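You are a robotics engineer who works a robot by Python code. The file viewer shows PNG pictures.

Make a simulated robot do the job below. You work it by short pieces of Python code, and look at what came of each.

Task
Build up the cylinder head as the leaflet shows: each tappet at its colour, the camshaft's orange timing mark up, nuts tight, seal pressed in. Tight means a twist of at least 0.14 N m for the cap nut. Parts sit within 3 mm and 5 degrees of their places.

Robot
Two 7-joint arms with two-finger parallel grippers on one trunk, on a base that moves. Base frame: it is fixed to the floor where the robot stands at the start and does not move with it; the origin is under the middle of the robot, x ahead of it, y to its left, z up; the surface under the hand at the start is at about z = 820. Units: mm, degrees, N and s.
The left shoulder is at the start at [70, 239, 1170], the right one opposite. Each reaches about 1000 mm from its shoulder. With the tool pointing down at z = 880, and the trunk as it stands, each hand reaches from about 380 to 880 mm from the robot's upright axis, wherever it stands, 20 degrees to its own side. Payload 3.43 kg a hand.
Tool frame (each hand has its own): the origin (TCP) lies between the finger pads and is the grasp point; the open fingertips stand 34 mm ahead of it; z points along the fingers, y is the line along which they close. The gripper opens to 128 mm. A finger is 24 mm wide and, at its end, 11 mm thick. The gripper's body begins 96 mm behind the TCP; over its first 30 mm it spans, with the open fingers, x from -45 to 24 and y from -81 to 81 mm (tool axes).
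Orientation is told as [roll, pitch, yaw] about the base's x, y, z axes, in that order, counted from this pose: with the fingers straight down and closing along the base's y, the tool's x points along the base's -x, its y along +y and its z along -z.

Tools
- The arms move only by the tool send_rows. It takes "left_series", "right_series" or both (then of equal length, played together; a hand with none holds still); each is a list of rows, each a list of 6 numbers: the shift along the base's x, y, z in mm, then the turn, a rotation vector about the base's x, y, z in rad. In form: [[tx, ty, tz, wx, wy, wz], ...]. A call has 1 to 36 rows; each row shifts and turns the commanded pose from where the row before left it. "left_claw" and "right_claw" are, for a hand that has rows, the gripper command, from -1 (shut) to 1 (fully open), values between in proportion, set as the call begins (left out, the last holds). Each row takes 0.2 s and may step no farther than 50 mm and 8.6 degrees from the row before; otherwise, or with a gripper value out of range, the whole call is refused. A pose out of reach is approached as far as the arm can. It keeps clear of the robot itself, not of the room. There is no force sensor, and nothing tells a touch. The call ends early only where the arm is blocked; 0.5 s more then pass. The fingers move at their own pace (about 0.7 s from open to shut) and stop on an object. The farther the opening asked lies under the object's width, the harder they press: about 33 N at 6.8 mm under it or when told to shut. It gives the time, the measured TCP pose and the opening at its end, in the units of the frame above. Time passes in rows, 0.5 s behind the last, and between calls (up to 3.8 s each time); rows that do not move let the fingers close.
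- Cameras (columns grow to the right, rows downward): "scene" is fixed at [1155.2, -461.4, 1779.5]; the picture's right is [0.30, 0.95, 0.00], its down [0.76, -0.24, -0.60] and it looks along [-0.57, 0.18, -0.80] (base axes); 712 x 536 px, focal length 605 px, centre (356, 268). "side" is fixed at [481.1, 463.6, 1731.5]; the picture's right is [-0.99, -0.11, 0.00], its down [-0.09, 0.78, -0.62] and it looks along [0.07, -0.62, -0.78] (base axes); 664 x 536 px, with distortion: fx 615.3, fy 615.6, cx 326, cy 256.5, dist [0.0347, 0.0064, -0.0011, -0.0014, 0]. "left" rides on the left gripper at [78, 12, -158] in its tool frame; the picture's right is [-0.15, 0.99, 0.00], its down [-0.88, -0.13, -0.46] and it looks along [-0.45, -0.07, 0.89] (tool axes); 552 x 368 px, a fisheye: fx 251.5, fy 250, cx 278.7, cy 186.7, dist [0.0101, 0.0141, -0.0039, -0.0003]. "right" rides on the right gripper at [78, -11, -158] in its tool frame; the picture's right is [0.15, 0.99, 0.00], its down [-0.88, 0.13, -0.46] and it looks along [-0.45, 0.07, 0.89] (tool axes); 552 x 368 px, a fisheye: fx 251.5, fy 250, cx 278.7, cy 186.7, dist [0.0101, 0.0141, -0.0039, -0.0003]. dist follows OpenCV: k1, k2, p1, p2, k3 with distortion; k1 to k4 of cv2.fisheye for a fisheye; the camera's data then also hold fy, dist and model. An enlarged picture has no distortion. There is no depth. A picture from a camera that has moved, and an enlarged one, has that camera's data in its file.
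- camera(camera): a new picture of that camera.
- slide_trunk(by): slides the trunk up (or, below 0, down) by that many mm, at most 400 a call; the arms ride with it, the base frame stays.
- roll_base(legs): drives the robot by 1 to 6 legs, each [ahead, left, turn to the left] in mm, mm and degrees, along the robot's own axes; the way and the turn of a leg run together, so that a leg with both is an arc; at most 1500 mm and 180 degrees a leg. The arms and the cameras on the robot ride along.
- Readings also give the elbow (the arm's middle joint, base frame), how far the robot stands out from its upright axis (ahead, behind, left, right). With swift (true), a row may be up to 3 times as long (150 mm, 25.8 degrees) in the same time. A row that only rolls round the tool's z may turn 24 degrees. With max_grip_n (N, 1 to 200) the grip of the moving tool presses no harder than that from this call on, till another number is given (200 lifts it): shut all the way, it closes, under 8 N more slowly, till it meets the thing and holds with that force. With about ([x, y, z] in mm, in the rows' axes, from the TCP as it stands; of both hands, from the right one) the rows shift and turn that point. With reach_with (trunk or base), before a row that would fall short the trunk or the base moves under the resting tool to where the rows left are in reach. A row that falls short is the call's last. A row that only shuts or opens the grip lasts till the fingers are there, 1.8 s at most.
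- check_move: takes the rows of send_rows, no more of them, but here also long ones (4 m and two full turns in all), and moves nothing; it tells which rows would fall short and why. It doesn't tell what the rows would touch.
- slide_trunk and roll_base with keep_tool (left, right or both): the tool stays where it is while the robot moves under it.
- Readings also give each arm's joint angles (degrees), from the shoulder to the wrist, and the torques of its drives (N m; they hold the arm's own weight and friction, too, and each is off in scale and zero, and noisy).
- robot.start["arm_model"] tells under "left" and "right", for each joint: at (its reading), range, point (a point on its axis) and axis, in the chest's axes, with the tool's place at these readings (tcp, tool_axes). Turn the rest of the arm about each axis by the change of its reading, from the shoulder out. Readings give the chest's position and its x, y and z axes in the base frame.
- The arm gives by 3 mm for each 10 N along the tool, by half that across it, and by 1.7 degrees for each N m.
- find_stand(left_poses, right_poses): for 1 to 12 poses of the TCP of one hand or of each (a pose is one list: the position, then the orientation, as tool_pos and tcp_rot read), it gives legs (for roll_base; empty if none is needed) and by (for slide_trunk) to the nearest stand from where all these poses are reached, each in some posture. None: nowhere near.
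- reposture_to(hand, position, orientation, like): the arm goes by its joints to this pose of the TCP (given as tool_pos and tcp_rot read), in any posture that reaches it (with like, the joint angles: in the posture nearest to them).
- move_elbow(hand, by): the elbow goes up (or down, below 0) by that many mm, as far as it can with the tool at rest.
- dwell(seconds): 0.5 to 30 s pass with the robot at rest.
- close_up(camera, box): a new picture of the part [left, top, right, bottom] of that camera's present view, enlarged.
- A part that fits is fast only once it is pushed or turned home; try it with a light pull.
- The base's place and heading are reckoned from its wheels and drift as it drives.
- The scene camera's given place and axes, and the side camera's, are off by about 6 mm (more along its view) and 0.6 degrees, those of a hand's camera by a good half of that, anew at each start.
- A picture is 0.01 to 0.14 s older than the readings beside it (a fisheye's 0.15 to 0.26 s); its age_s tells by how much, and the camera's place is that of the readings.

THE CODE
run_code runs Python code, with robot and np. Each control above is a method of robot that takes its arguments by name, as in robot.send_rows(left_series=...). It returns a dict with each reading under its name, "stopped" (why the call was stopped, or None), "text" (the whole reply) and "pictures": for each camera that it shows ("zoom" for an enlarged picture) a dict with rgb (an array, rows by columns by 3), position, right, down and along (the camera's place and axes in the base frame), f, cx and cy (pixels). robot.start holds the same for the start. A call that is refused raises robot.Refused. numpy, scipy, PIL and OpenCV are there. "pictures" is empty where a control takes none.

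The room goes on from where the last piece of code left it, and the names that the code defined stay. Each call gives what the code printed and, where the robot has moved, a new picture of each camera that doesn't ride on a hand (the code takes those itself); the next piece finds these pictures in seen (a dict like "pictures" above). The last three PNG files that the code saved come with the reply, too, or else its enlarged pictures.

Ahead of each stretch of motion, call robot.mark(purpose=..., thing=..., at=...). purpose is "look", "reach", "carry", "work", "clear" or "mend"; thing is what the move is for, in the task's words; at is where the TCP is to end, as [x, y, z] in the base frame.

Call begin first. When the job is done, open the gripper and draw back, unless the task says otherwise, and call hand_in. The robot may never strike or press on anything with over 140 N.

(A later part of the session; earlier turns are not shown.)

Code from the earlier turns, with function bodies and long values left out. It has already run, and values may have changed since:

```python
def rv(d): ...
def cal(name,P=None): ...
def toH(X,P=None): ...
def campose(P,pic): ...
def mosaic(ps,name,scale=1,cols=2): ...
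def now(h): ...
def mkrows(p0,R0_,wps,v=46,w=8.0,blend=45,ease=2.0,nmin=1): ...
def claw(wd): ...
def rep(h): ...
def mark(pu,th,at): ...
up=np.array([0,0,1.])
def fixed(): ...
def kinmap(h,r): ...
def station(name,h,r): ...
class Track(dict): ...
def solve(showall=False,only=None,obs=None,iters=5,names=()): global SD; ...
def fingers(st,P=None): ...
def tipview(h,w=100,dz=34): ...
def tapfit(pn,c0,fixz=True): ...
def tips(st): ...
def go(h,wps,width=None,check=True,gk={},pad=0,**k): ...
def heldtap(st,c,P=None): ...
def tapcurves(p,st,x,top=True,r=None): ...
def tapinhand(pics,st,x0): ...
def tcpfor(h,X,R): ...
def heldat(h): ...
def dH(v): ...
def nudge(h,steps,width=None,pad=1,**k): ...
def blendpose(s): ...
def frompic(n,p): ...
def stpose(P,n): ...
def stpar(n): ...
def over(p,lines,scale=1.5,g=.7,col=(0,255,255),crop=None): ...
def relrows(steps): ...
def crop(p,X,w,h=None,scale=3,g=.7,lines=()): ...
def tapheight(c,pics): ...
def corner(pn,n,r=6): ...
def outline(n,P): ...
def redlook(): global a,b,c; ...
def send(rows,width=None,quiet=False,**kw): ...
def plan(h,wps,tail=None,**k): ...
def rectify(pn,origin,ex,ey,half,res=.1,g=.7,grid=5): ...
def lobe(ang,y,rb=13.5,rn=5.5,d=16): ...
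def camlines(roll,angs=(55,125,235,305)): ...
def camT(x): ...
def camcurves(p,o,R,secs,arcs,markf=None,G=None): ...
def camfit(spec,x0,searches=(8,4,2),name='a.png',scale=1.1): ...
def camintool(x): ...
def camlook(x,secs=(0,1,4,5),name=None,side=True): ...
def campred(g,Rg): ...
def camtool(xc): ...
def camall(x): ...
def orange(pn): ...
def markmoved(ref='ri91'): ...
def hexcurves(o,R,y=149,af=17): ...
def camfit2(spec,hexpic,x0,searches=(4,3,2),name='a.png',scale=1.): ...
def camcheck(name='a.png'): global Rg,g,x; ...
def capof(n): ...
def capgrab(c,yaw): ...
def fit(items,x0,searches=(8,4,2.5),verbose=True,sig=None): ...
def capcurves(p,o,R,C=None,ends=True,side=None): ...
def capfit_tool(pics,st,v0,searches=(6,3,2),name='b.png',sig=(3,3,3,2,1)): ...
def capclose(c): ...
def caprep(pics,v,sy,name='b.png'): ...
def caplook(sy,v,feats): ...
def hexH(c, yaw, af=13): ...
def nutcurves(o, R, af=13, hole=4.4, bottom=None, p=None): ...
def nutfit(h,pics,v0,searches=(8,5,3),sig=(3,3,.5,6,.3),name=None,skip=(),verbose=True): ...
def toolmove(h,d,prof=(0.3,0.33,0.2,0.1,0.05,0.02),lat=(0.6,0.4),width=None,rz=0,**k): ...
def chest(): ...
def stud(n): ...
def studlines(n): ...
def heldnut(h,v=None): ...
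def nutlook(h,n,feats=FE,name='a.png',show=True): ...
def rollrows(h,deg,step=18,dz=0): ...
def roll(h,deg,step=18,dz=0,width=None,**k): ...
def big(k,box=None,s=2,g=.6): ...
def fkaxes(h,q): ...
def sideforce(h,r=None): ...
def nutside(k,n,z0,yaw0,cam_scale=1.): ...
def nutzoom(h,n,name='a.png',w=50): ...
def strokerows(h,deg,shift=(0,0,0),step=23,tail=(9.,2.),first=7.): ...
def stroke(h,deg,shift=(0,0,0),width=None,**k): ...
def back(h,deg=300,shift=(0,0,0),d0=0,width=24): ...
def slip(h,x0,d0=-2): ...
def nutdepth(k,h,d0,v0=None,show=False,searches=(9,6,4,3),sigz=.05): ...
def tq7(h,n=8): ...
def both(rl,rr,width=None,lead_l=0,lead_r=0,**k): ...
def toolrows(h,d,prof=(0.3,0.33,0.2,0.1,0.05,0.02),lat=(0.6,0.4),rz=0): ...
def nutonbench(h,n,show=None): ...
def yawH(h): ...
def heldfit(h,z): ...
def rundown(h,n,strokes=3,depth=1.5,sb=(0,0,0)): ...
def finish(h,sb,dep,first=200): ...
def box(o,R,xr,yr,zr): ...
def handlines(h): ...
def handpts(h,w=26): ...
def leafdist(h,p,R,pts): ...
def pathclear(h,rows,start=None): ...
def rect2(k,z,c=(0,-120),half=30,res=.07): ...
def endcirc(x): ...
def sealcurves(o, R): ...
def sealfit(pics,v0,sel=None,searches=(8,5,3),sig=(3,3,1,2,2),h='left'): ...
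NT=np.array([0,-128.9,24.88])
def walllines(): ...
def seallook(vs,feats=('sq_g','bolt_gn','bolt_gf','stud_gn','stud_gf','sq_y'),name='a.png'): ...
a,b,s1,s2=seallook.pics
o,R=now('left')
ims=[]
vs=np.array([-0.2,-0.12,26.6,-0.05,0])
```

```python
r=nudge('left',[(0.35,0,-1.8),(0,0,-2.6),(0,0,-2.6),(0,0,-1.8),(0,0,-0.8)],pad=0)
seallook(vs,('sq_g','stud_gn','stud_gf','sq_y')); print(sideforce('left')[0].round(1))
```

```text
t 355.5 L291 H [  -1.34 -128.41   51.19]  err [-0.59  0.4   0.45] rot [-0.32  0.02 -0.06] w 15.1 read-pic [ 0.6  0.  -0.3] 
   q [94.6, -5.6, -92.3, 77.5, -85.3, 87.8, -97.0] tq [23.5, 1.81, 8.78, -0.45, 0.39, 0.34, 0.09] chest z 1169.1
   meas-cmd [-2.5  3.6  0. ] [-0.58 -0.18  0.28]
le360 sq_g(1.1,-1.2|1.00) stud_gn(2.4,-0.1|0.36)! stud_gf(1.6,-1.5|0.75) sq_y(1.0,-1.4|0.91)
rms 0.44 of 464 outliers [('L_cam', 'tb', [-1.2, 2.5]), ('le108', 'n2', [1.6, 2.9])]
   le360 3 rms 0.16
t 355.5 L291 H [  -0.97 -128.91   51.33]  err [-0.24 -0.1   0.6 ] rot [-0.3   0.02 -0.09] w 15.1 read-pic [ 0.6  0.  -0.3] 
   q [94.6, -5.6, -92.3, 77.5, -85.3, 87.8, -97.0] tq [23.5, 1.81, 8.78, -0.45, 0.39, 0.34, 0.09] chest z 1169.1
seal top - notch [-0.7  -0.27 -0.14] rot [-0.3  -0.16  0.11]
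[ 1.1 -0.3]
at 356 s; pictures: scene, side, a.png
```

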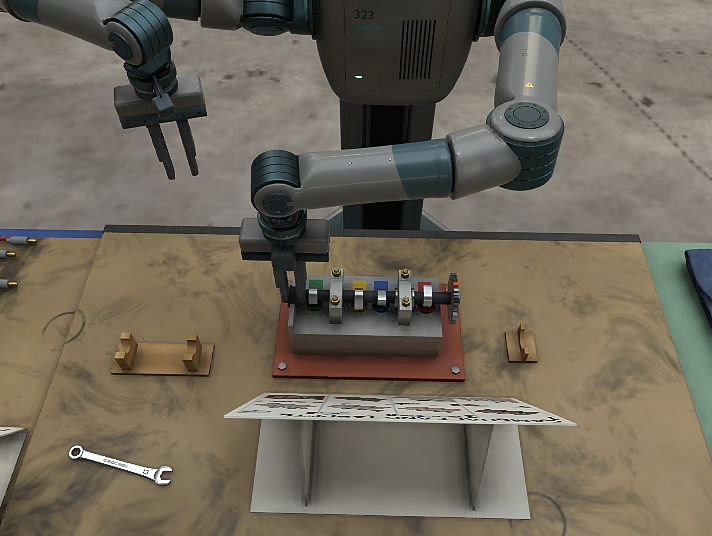

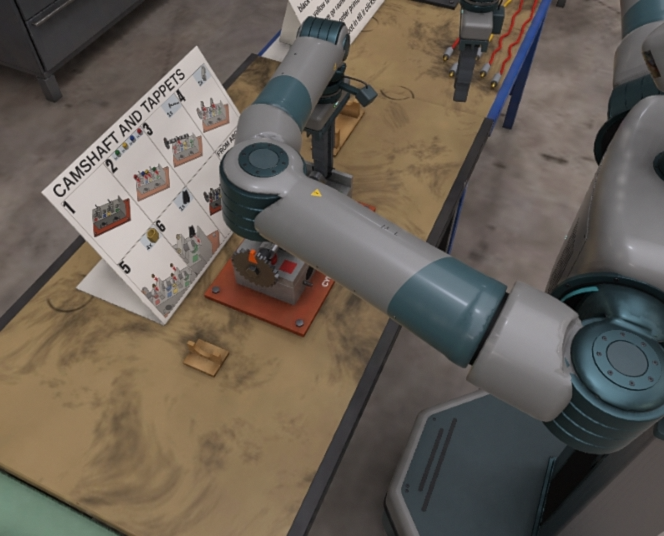

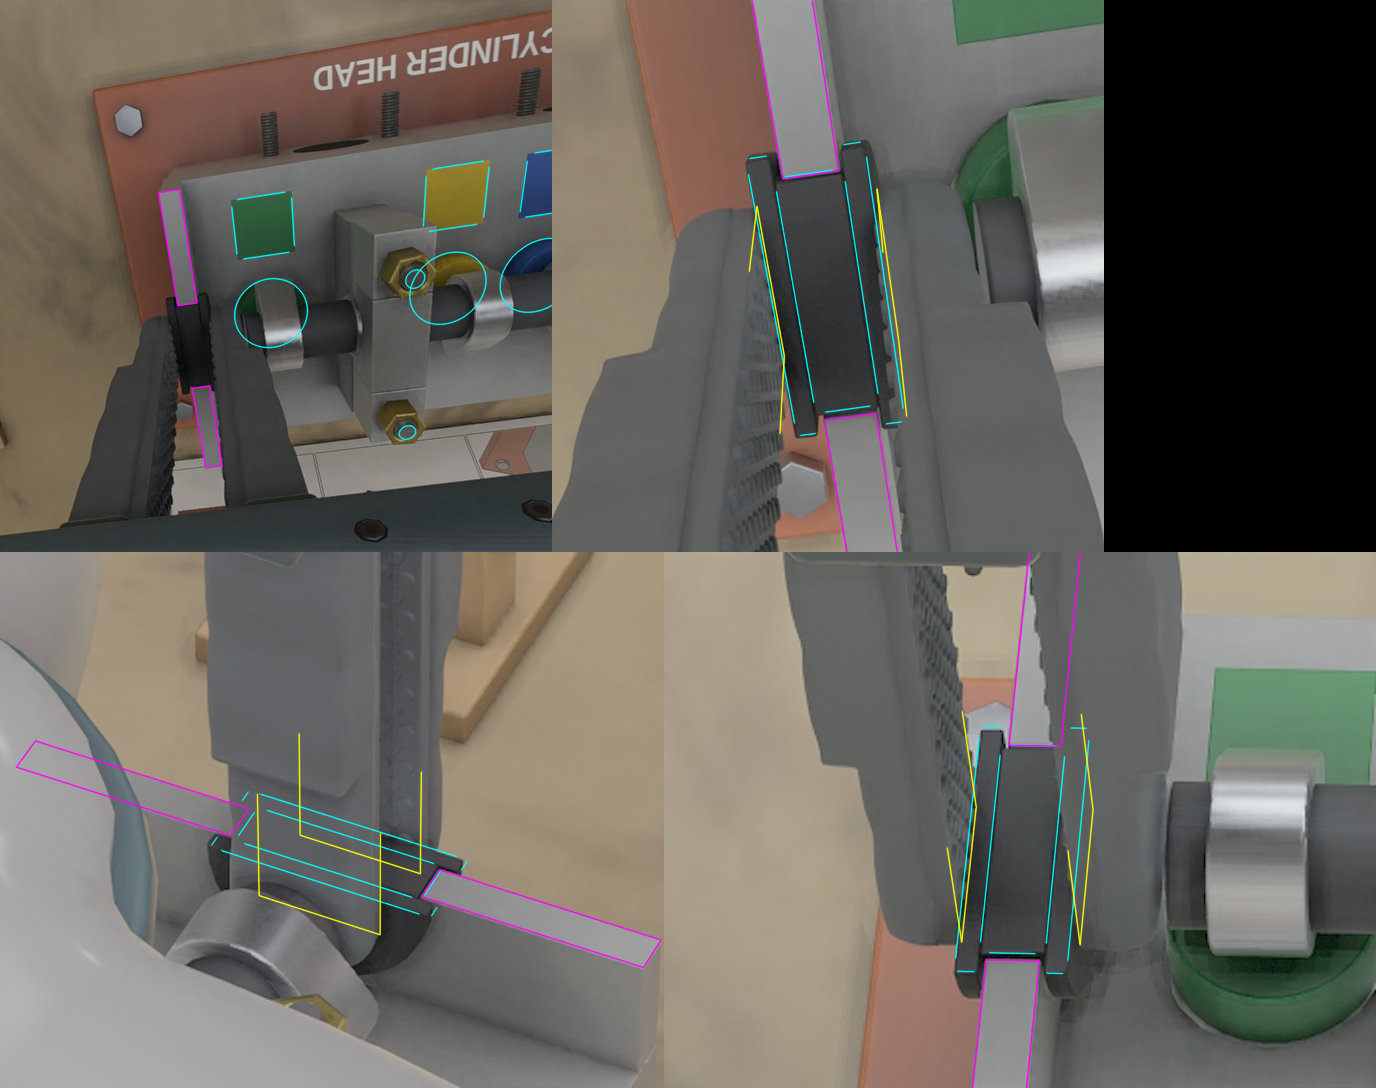

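```python
mark('work','seal',now('left')[0])
r=nudge('left',[(0.3,0,-2.0),(0,0,-2.2),(0,0,-2.2),(0,0,-1.6)],pad=1)
seallook(vs,('sq_g','stud_gf','sq_y')); print(sideforce('left')[0].round(1))
a,b,s1,s2=seallook.pics; v2,(o,Rs)=sealfit([b,s2],vs,sel={b:[1,2,3,4,5,6,7,8,9],s2:[3,4,5,6,7,2,8]},searches=(5,3,2),sig=(2,1,1,1,.3)); print((toH(o)-NT).round(2))
```

```text
t 356.6 L293 H [  -1.32 -128.54   51.21]  err [-0.65  0.37  7.88] rot [ 0.01 -0.09  0.03] w 15.0 read-pic [ 0.6 -0.  -0.3] 
   q [94.4, -5.8, -92.4, 77.0, -85.4, 87.8, -97.3] tq [17.03, 0.17, 2.53, -0.63, 0.25, 0.08, -0.02] chest z 1168.9
   meas-cmd [-2.8  3.5  8. ] [-0.56 -0.27  0.29]
le364 sq_g(0.4,-1.1|0.98) stud_gf(1.4,-0.1|0.56) sq_y(1.5,-1.5|0.92)
rms 0.44 of 467 outliers [('L_cam', 'tb', [-1.2, 2.5]), ('le108', 'n2', [1.6, 2.9])]
   le364 3 rms 0.31
t 356.6 L293 H [  -0.88 -128.75   50.69]  err [-0.2   0.18  7.39] rot [-0.01 -0.1  -0.  ] w 15.0 read-pic [ 0.6 -0.  -0.3] 
   q [94.4, -5.8, -92.4, 77.0, -85.4, 87.8, -97.3] tq [17.03, 0.17, 2.53, -0.63, 0.25, 0.08, -0.02] chest z 1168.9
seal top - notch [-0.55 -0.12 -0.79] rot [-0.31 -0.27  0.11]
[0.5 0.6]
  fit [-0.81, 0.1, 26.18, 0.04, 0.03] n 177 med 0.57
[ 0.06  0.11 -0.37]
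at 357 s; pictures: scene, side, a.png
```

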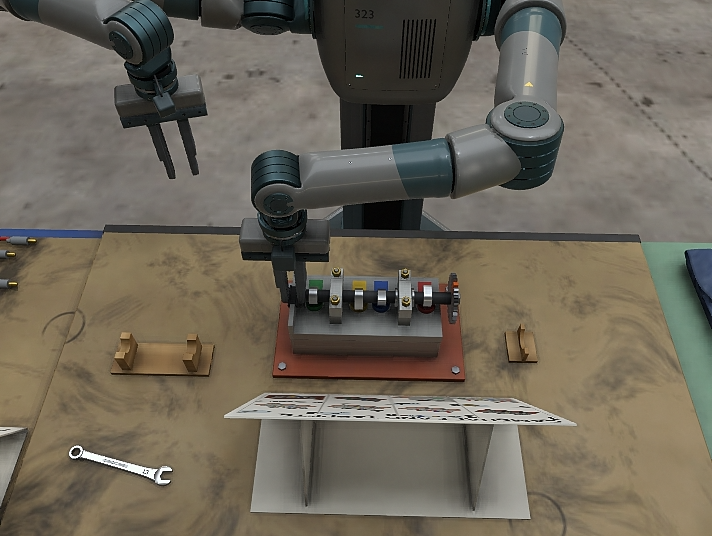

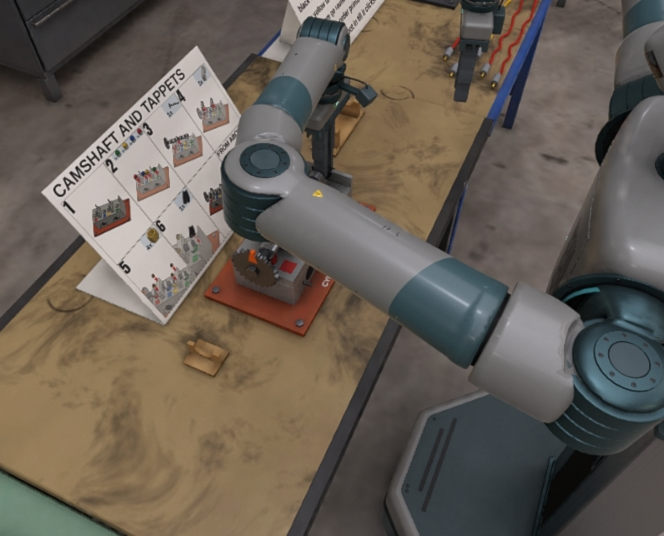

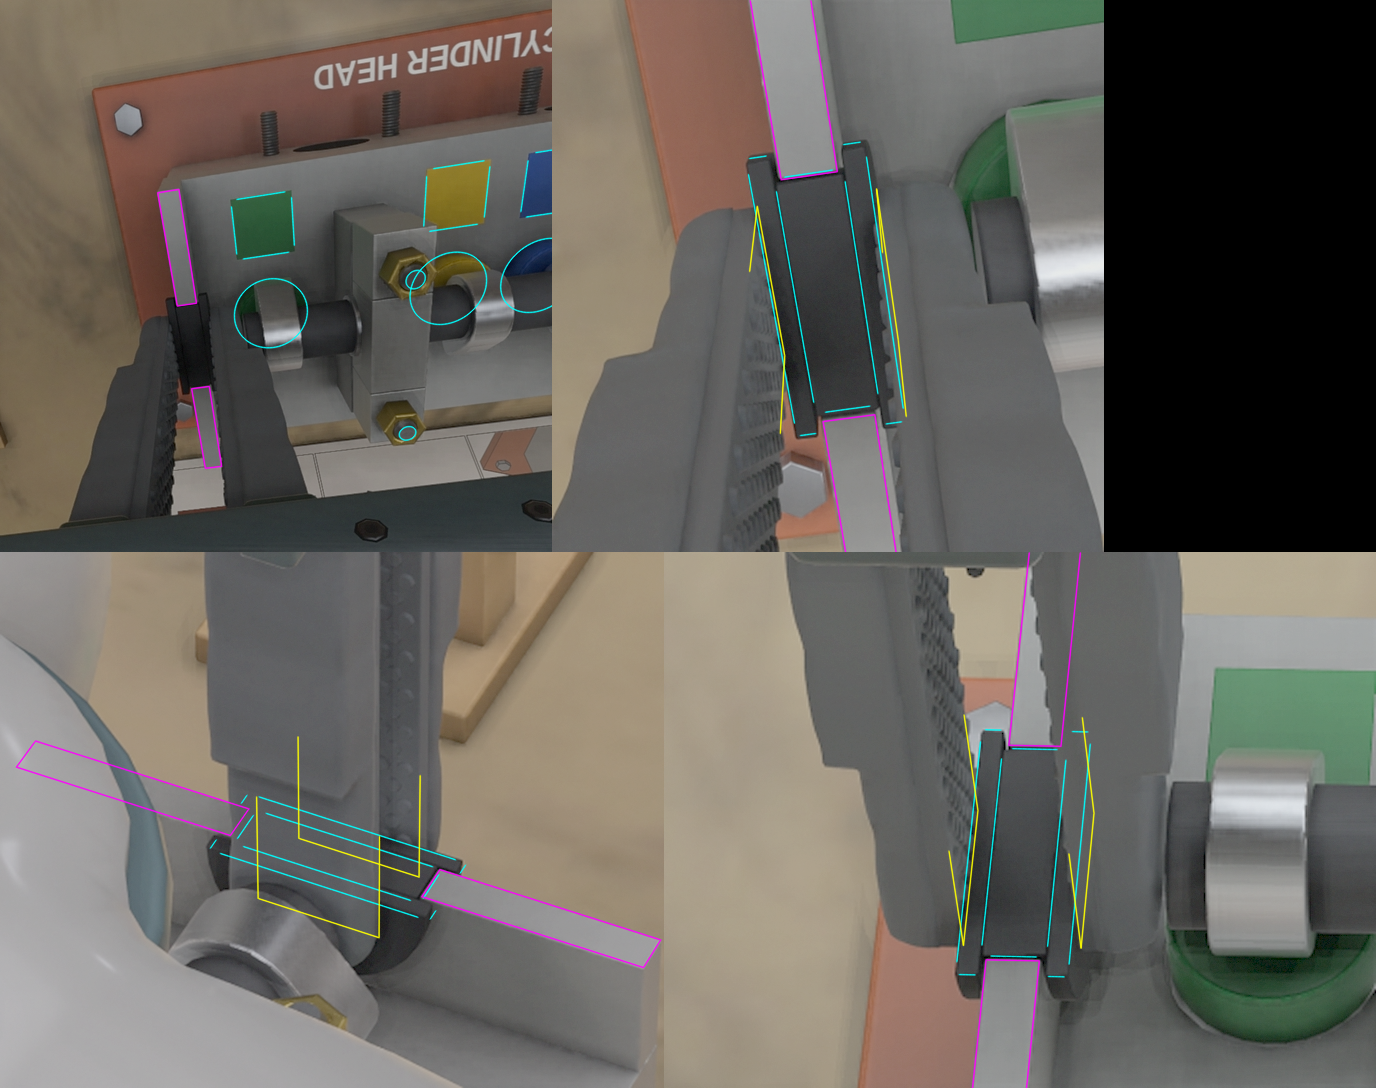

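```python
r=nudge('left',[(0,0,3.5),(0,0,4.0),(0,0,3.0),(0,0,1.5)],pad=1)
seallook(v2,('sq_g','stud_gf','sq_y')); print(sideforce('left')[0].round(1))
a,b,s1,s2=seallook.pics; v3,(o,Rs)=sealfit([b,s2],v2,sel={b:[1,2,3,4,5,6,7,8,9],s2:[3,4,5,6,7,2,8]},searches=(5,3,2),sig=(2,1,1,1,.3)); print((toH(o)-NT).round(2))
```

```text
t 357.8 L295 H [  -0.37 -128.81   51.24]  err [  0.51  -0.06 -11.45] rot [0.21 0.13 0.07] w 15.0 read-pic [-0.9  1.1 -0.4] 
   q [94.6, -5.7, -92.4, 77.4, -85.3, 88.0, -97.0] tq [28.78, 1.63, 11.78, -1.2, 0.08, 0.26, 0.09] chest z 1169.7
   meas-cmd [-1.9  3.2 -3.9] [-0.37 -0.16  0.33]
le368 sq_g(0.1,0.9|1.00) stud_gf(0.2,1.9|0.61) sq_y(0.9,0.8|0.94)
rms 0.43 of 470 outliers [('L_cam', 'tb', [-1.1, 2.5]), ('le108', 'n2', [1.6, 2.9])]
   le368 3 rms 0.29
t 357.8 L295 H [  -0.63 -128.75   50.7 ]  err [ 2.600e-01 -1.000e-02 -1.198e+01] rot [0.17 0.12 0.09] w 15.0 read-pic [-0.9  1.1 -0.4] 
   q [94.6, -5.7, -92.4, 77.4, -85.3, 88.0, -97.0] tq [28.78, 1.63, 11.78, -1.2, 0.08, 0.26, 0.09] chest z 1169.7
seal top - notch [ 0.25  0.19 -0.35] rot [-0.13 -0.12  0.11]
[-0.1 -0.2]
  fit [-0.67, 0.15, 25.79, 0.06, -0.0] n 176 med 0.42
[0.11 0.24 0.03]
at 358 s; pictures: scene, side, a.png
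```

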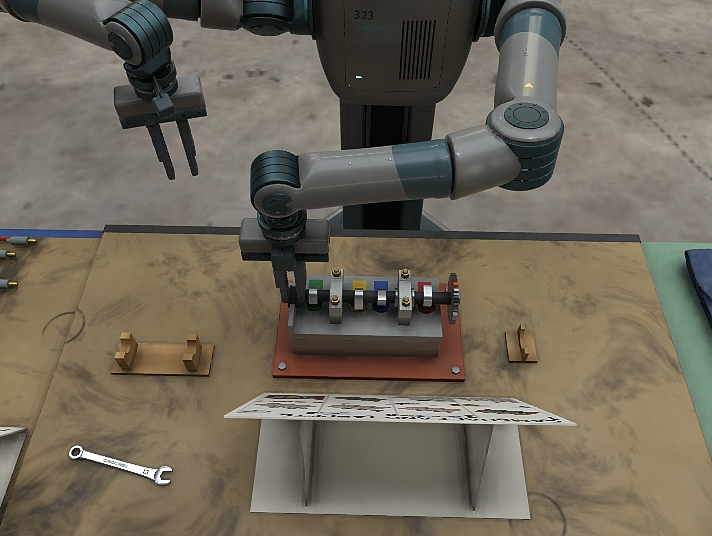

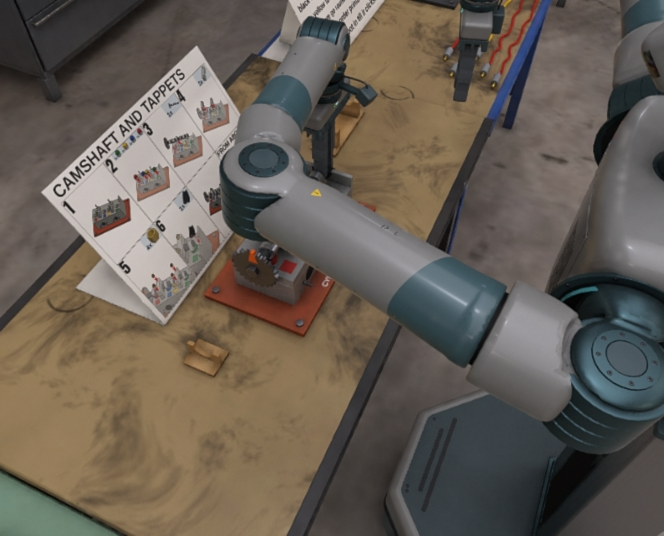

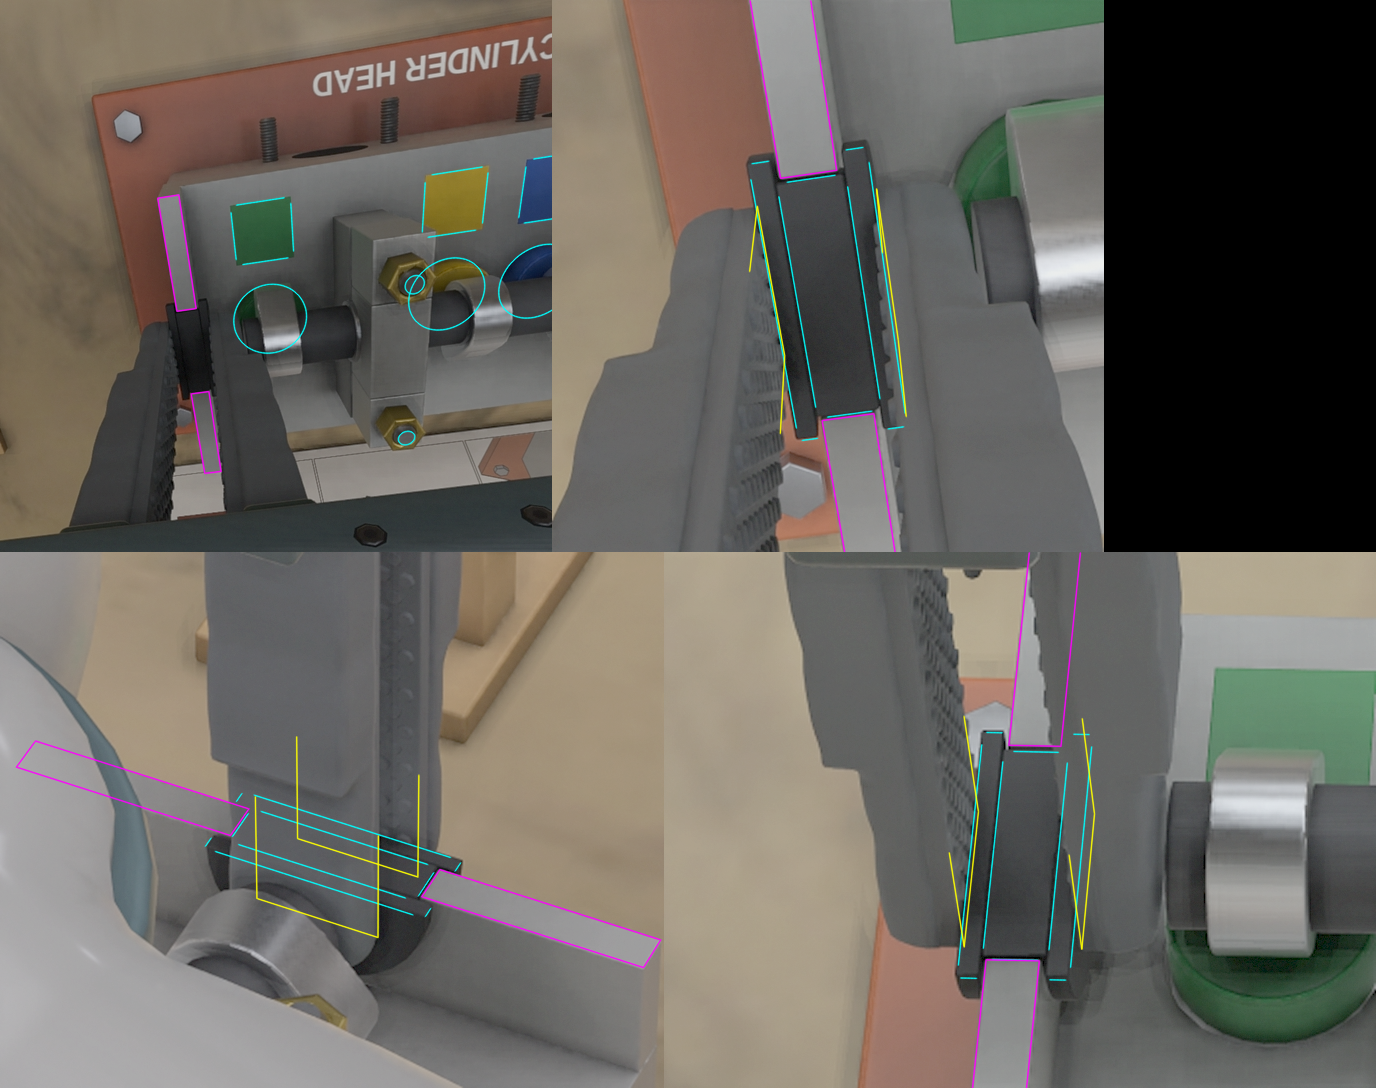

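```python
r=nudge('left',[(0,0,1.6)],pad=1)
seallook(v3,('sq_g','stud_gf','sq_y')); print(sideforce('left')[0].round(1))
a,b,s1,s2=seallook.pics; v4,(o,Rs)=sealfit([b,s2],v3,sel={b:[1,2,3,4,5,6,7,8,9],s2:[3,4,5,6,7,2,8]},searches=(5,3,2),sig=(2,1,1,1,.3)); print((toH(o)-NT).round(2))
```

```text
t 358.5 L297 H [  -1.43 -129.81   55.28]  err [-0.8  -1.06  2.98] rot [ 0.07  0.02 -0.11] w 15.0 read-pic [-0.7  0.9 -0.4] 
   q [94.9, -5.8, -92.1, 77.2, -85.0, 88.3, -97.2] tq [26.05, 1.44, 9.58, -1.94, 0.23, 0.4, 0.01] chest z 1170.0
   meas-cmd [-3.   2.2 -1.4] [-0.33 -0.15  0.24]
le372 sq_g(-1.9,-1.1|1.00) stud_gf(-1.8,-0.5|0.83) sq_y(-1.1,-1.4|0.95)
rms 0.43 of 473 outliers [('L_cam', 'tb', [-1.1, 2.4]), ('le108', 'n2', [1.6, 2.9])]
   le372 3 rms 0.36
t 358.5 L297 H [  -0.91 -129.14   55.09]  err [-0.28 -0.36  2.83] rot [ 0.06 -0.   -0.12] w 15.0 read-pic [-0.7  0.9 -0.4] 
   q [94.9, -5.8, -92.1, 77.2, -85.0, 88.3, -97.2] tq [26.05, 1.44, 9.58, -1.94, 0.23, 0.4, 0.01] chest z 1170.0
seal top - notch [-0.17 -0.12  4.42] rot [-0.07 -0.16 -0.04]
[ 0.6 -0.6]
  fit [-0.51, 0.17, 25.61, 0.03, 0.1] n 178 med 0.74
[-0.33 -0.1   4.6 ]
at 358 s; pictures: scene, side, a.png
```

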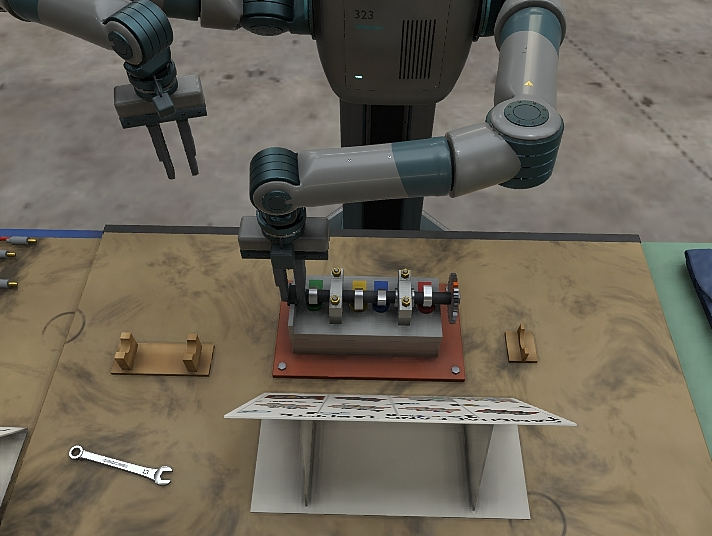

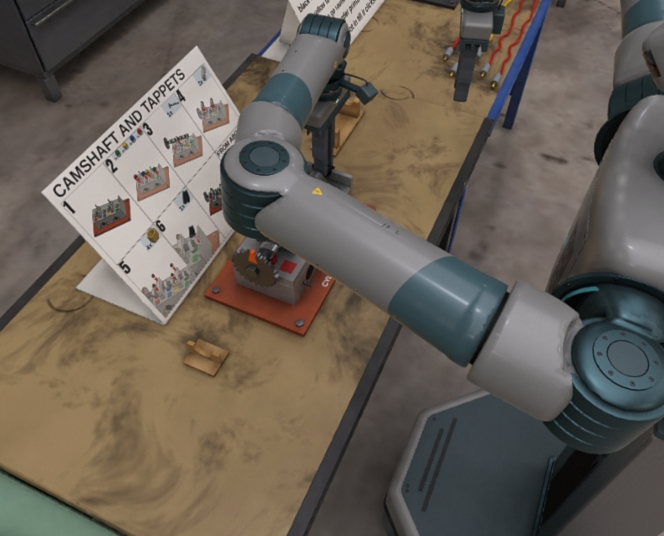

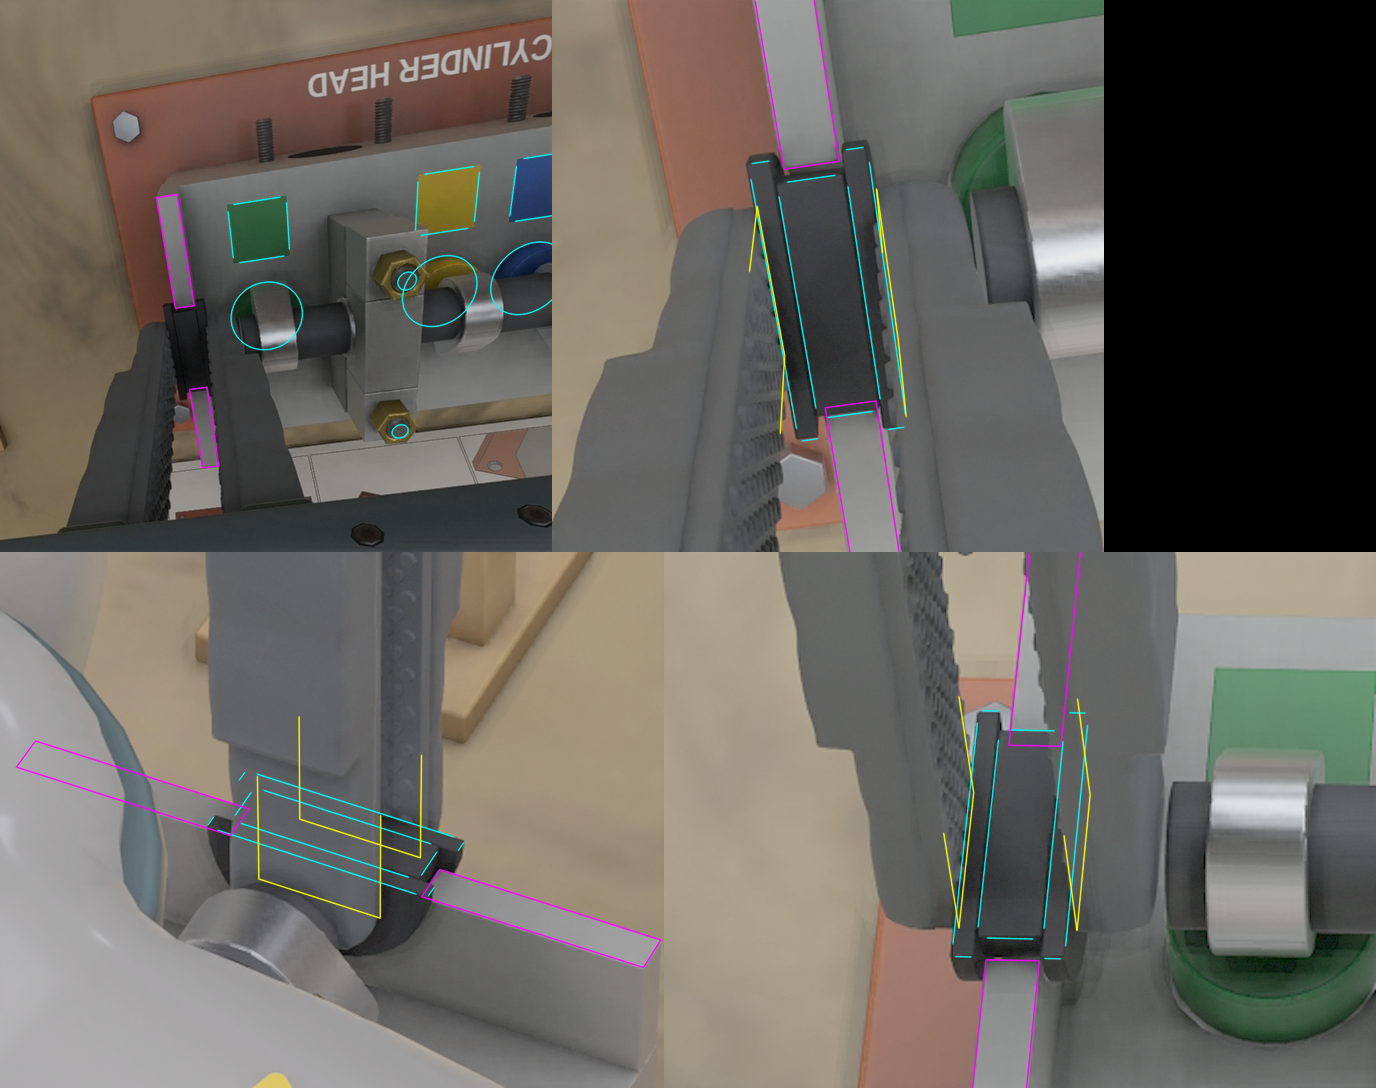

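```python
mark('mend','seal',now('left')[0]+up*9)
r=nudge('left',[(0.1,0.1,2.5),(0,0,4.0),(0,0,2.2),(0,0,0.6)],pad=0)
vs=np.array([-0.55,0.05,25.9,0.03,0])
seallook(vs,('sq_g','stud_gf','sq_y','bolt_gf'))
```

```text
t 359.6 L299 H [   0.19 -128.78   66.02]  err [1.   0.26 1.64] rot [0.1  0.01 0.11] w 15.0 read-pic [ 0.3  0.5 -0.6] 
   q [95.6, -5.8, -91.6, 77.0, -84.4, 89.0, -97.3] tq [26.45, 1.94, 9.65, -1.28, 0.24, 0.3, 0.05] chest z 1170.0
   meas-cmd [-1.5  3.1  0. ] [-0.24 -0.17  0.33]
le376 sq_g(-0.2,1.7|0.84) stud_gf(1.2,3.5|0.72) sq_y(1.9,1.0|0.94) bolt_gf(-0.3,1.7|0.62)
rms 0.44 of 477 outliers [('L_cam', 'tb', [-1.1, 2.4]), ('le108', 'n2', [1.7, 2.9])]
   le376 4 rms 0.73
t 359.6 L299 H [  -0.23 -128.66   64.57]  err [0.62 0.38 0.2 ] rot [ 0.08 -0.    0.11] w 15.0 read-pic [ 0.3  0.5 -0.6] 
   q [95.6, -5.8, -91.6, 77.0, -84.4, 89.0, -97.3] tq [26.45, 1.94, 9.65, -1.28, 0.24, 0.3, 0.05] chest z 1170.0
seal top - notch [ 0.39  0.29 13.79] rot [ 0.01 -0.16  0.1 ]
at 360 s; pictures: scene, side, a.png
```

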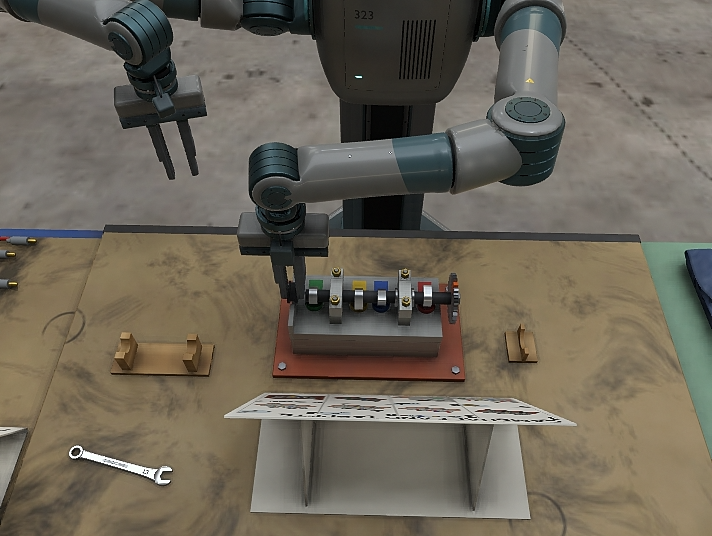

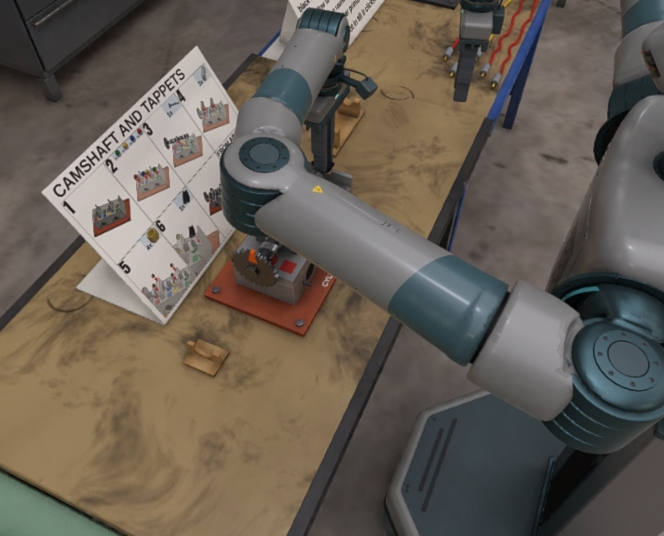

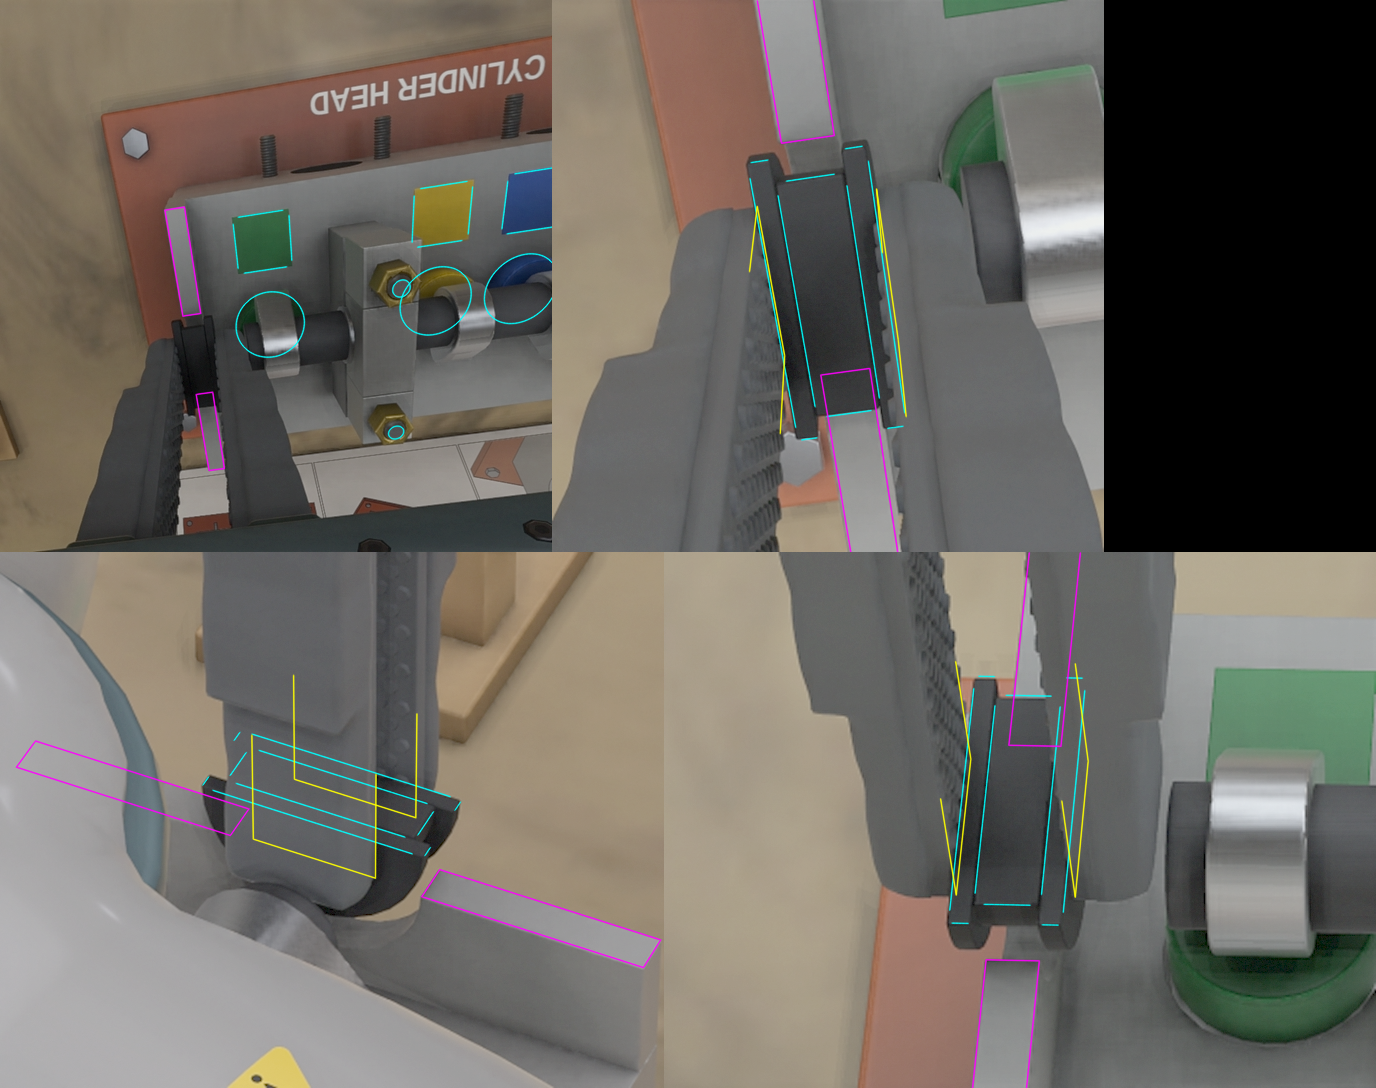

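```python
r=nudge('left',[(-0.1,-0.1,-1.6),(0,0,-2.4),(0,0,-2.2),(0,0,-0.9)],pad=0)
seallook(vs,('sq_g','stud_gf','sq_y')); print(sideforce('left')[0].round(1))
```

```text
t 360.8 L301 H [  -0.54 -127.96   59.15]  err [-0.21  0.8   1.68] rot [-0.13  0.06  0.02] w 15.0 read-pic [-0.3 -1.7 -0.1] 
   q [95.1, -5.6, -91.9, 77.5, -84.9, 88.4, -97.0] tq [24.91, 2.65, 9.03, -0.94, 0.1, 0.37, 0.12] chest z 1170.0
   meas-cmd [-2.1  4.   0.4] [-0.39 -0.12  0.35]
le380 sq_g(0.8,-0.2|1.00) stud_gf(1.1,-0.2|0.83) sq_y(1.0,-0.5|0.95)
rms 0.44 of 480 outliers [('L_cam', 'tb', [-1.1, 2.4]), ('le108', 'n2', [1.7, 2.9])]
   le380 3 rms 0.11
t 360.8 L301 H [  -0.45 -128.29   59.05]  err [-0.12  0.48  1.58] rot [-0.14  0.06 -0.  ] w 15.0 read-pic [-0.3 -1.7 -0.1] 
   q [95.1, -5.6, -91.9, 77.5, -84.9, 88.4, -97.0] tq [24.91, 2.65, 9.03, -0.94, 0.1, 0.37, 0.12] chest z 1170.0
seal top - notch [0.14 0.61 8.27] rot [-0.13 -0.1   0.1 ]
[ 0.1 -0.6]
at 361 s; pictures: scene, side, a.png
```

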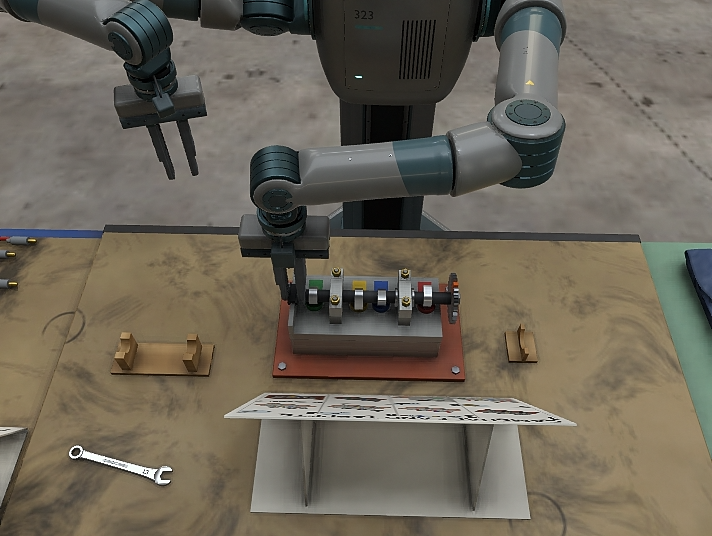

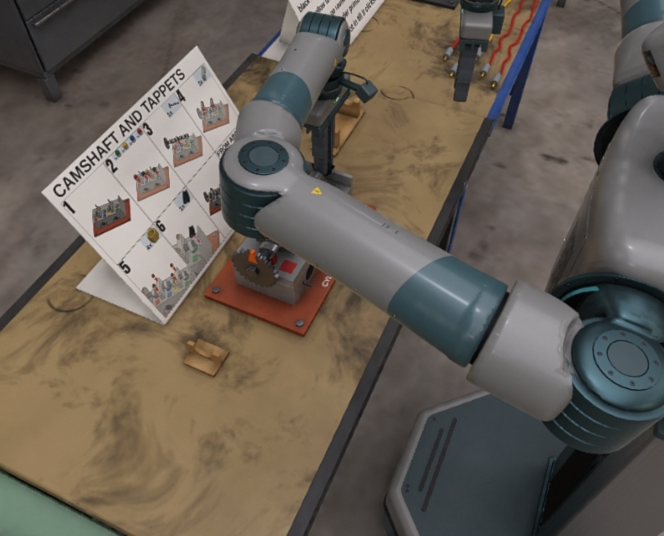

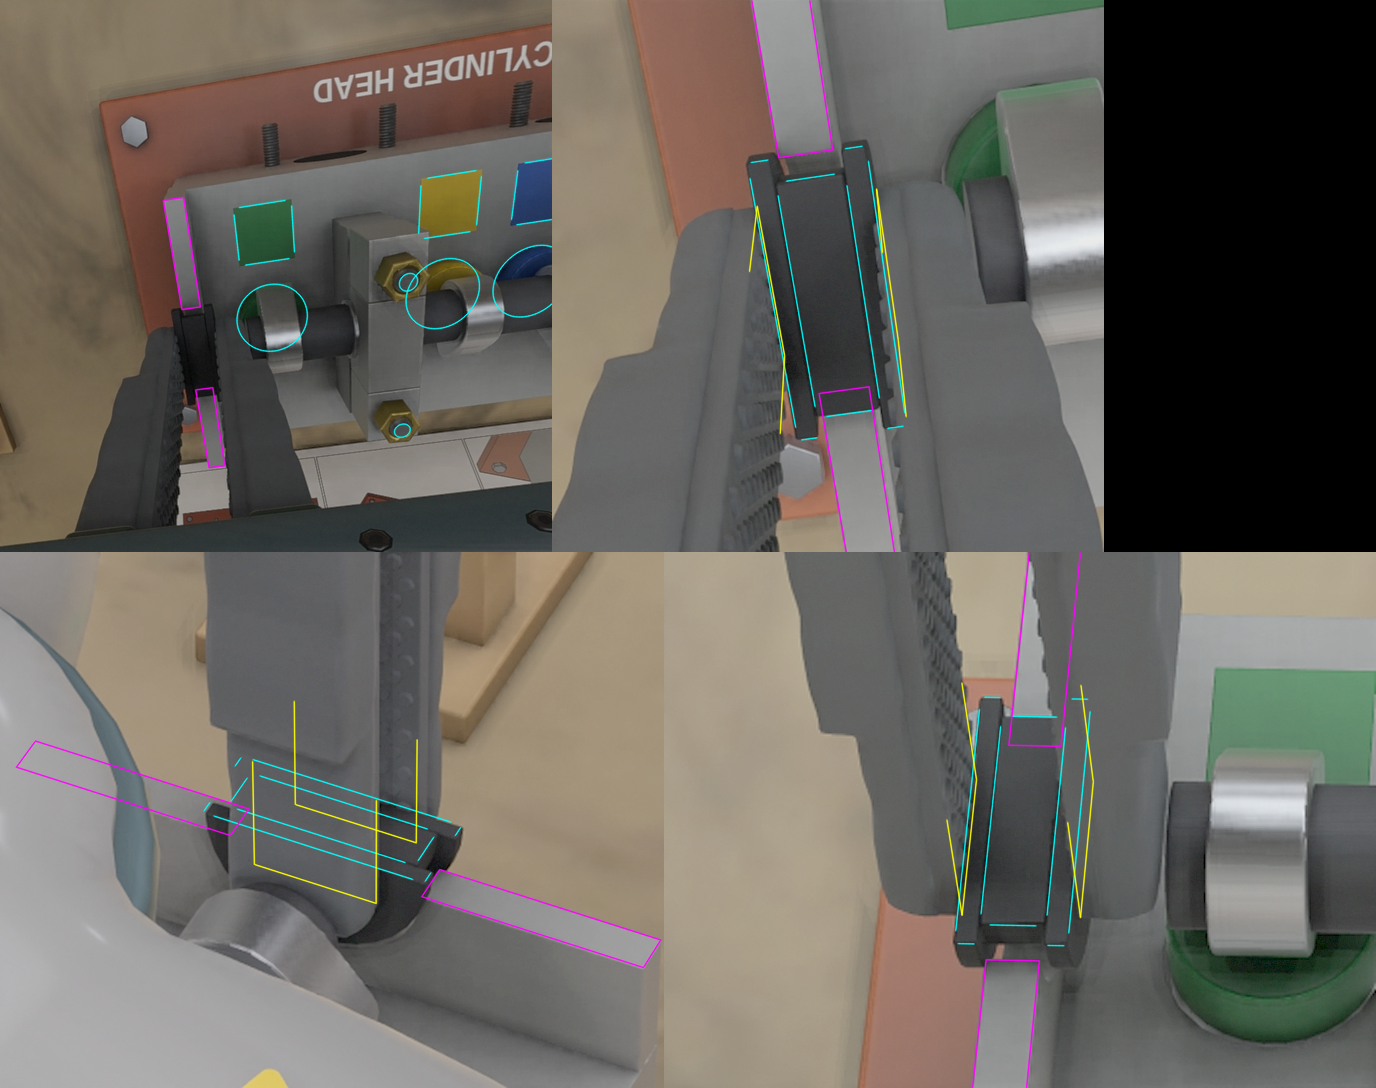

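```python
r=nudge('left',[(0,-0.5,0),(0,0,-1.2),(0,0,-1.8),(0,0,-0.8)],pad=0)
seallook(vs,('sq_g','stud_gf','sq_y')); print(sideforce('left')[0].round(1))
```

```text
t 362.1 L303 H [-7.0000e-02 -1.2801e+02  5.3670e+01]  err [ 0.38  0.77 -1.58] rot [ 0.03 -0.03 -0.01] w 14.8 read-pic [ 0.6 -0.5  1.7] 
   q [94.7, -5.7, -92.2, 77.3, -85.1, 88.2, -97.2] tq [25.96, 0.9, 9.85, -2.05, 0.04, 0.34, 0.18] chest z 1170.0
   meas-cmd [-1.6  4.5 -1.3] [-0.36 -0.15  0.33]
le384 sq_g(1.2,0.8|1.00) stud_gf(1.8,1.2|0.69) sq_y(1.7,0.5|0.92)
rms 0.43 of 483 outliers [('L_cam', 'tb', [-1.1, 2.4]), ('le108', 'n2', [1.7, 2.9])]
   le384 3 rms 0.19
t 362.1 L303 H [  -0.35 -128.45   53.26]  err [ 0.11  0.32 -2.  ] rot [ 0.02 -0.02 -0.02] w 14.8 read-pic [ 0.6 -0.5  1.7] 
   q [94.7, -5.7, -92.2, 77.3, -85.1, 88.2, -97.2] tq [25.96, 0.9, 9.85, -2.05, 0.04, 0.34, 0.18] chest z 1170.0
seal top - notch [0.26 0.45 2.48] rot [-0.11 -0.12  0.08]
[-0.2 -0.5]
at 362 s; pictures: scene, side, a.png
```

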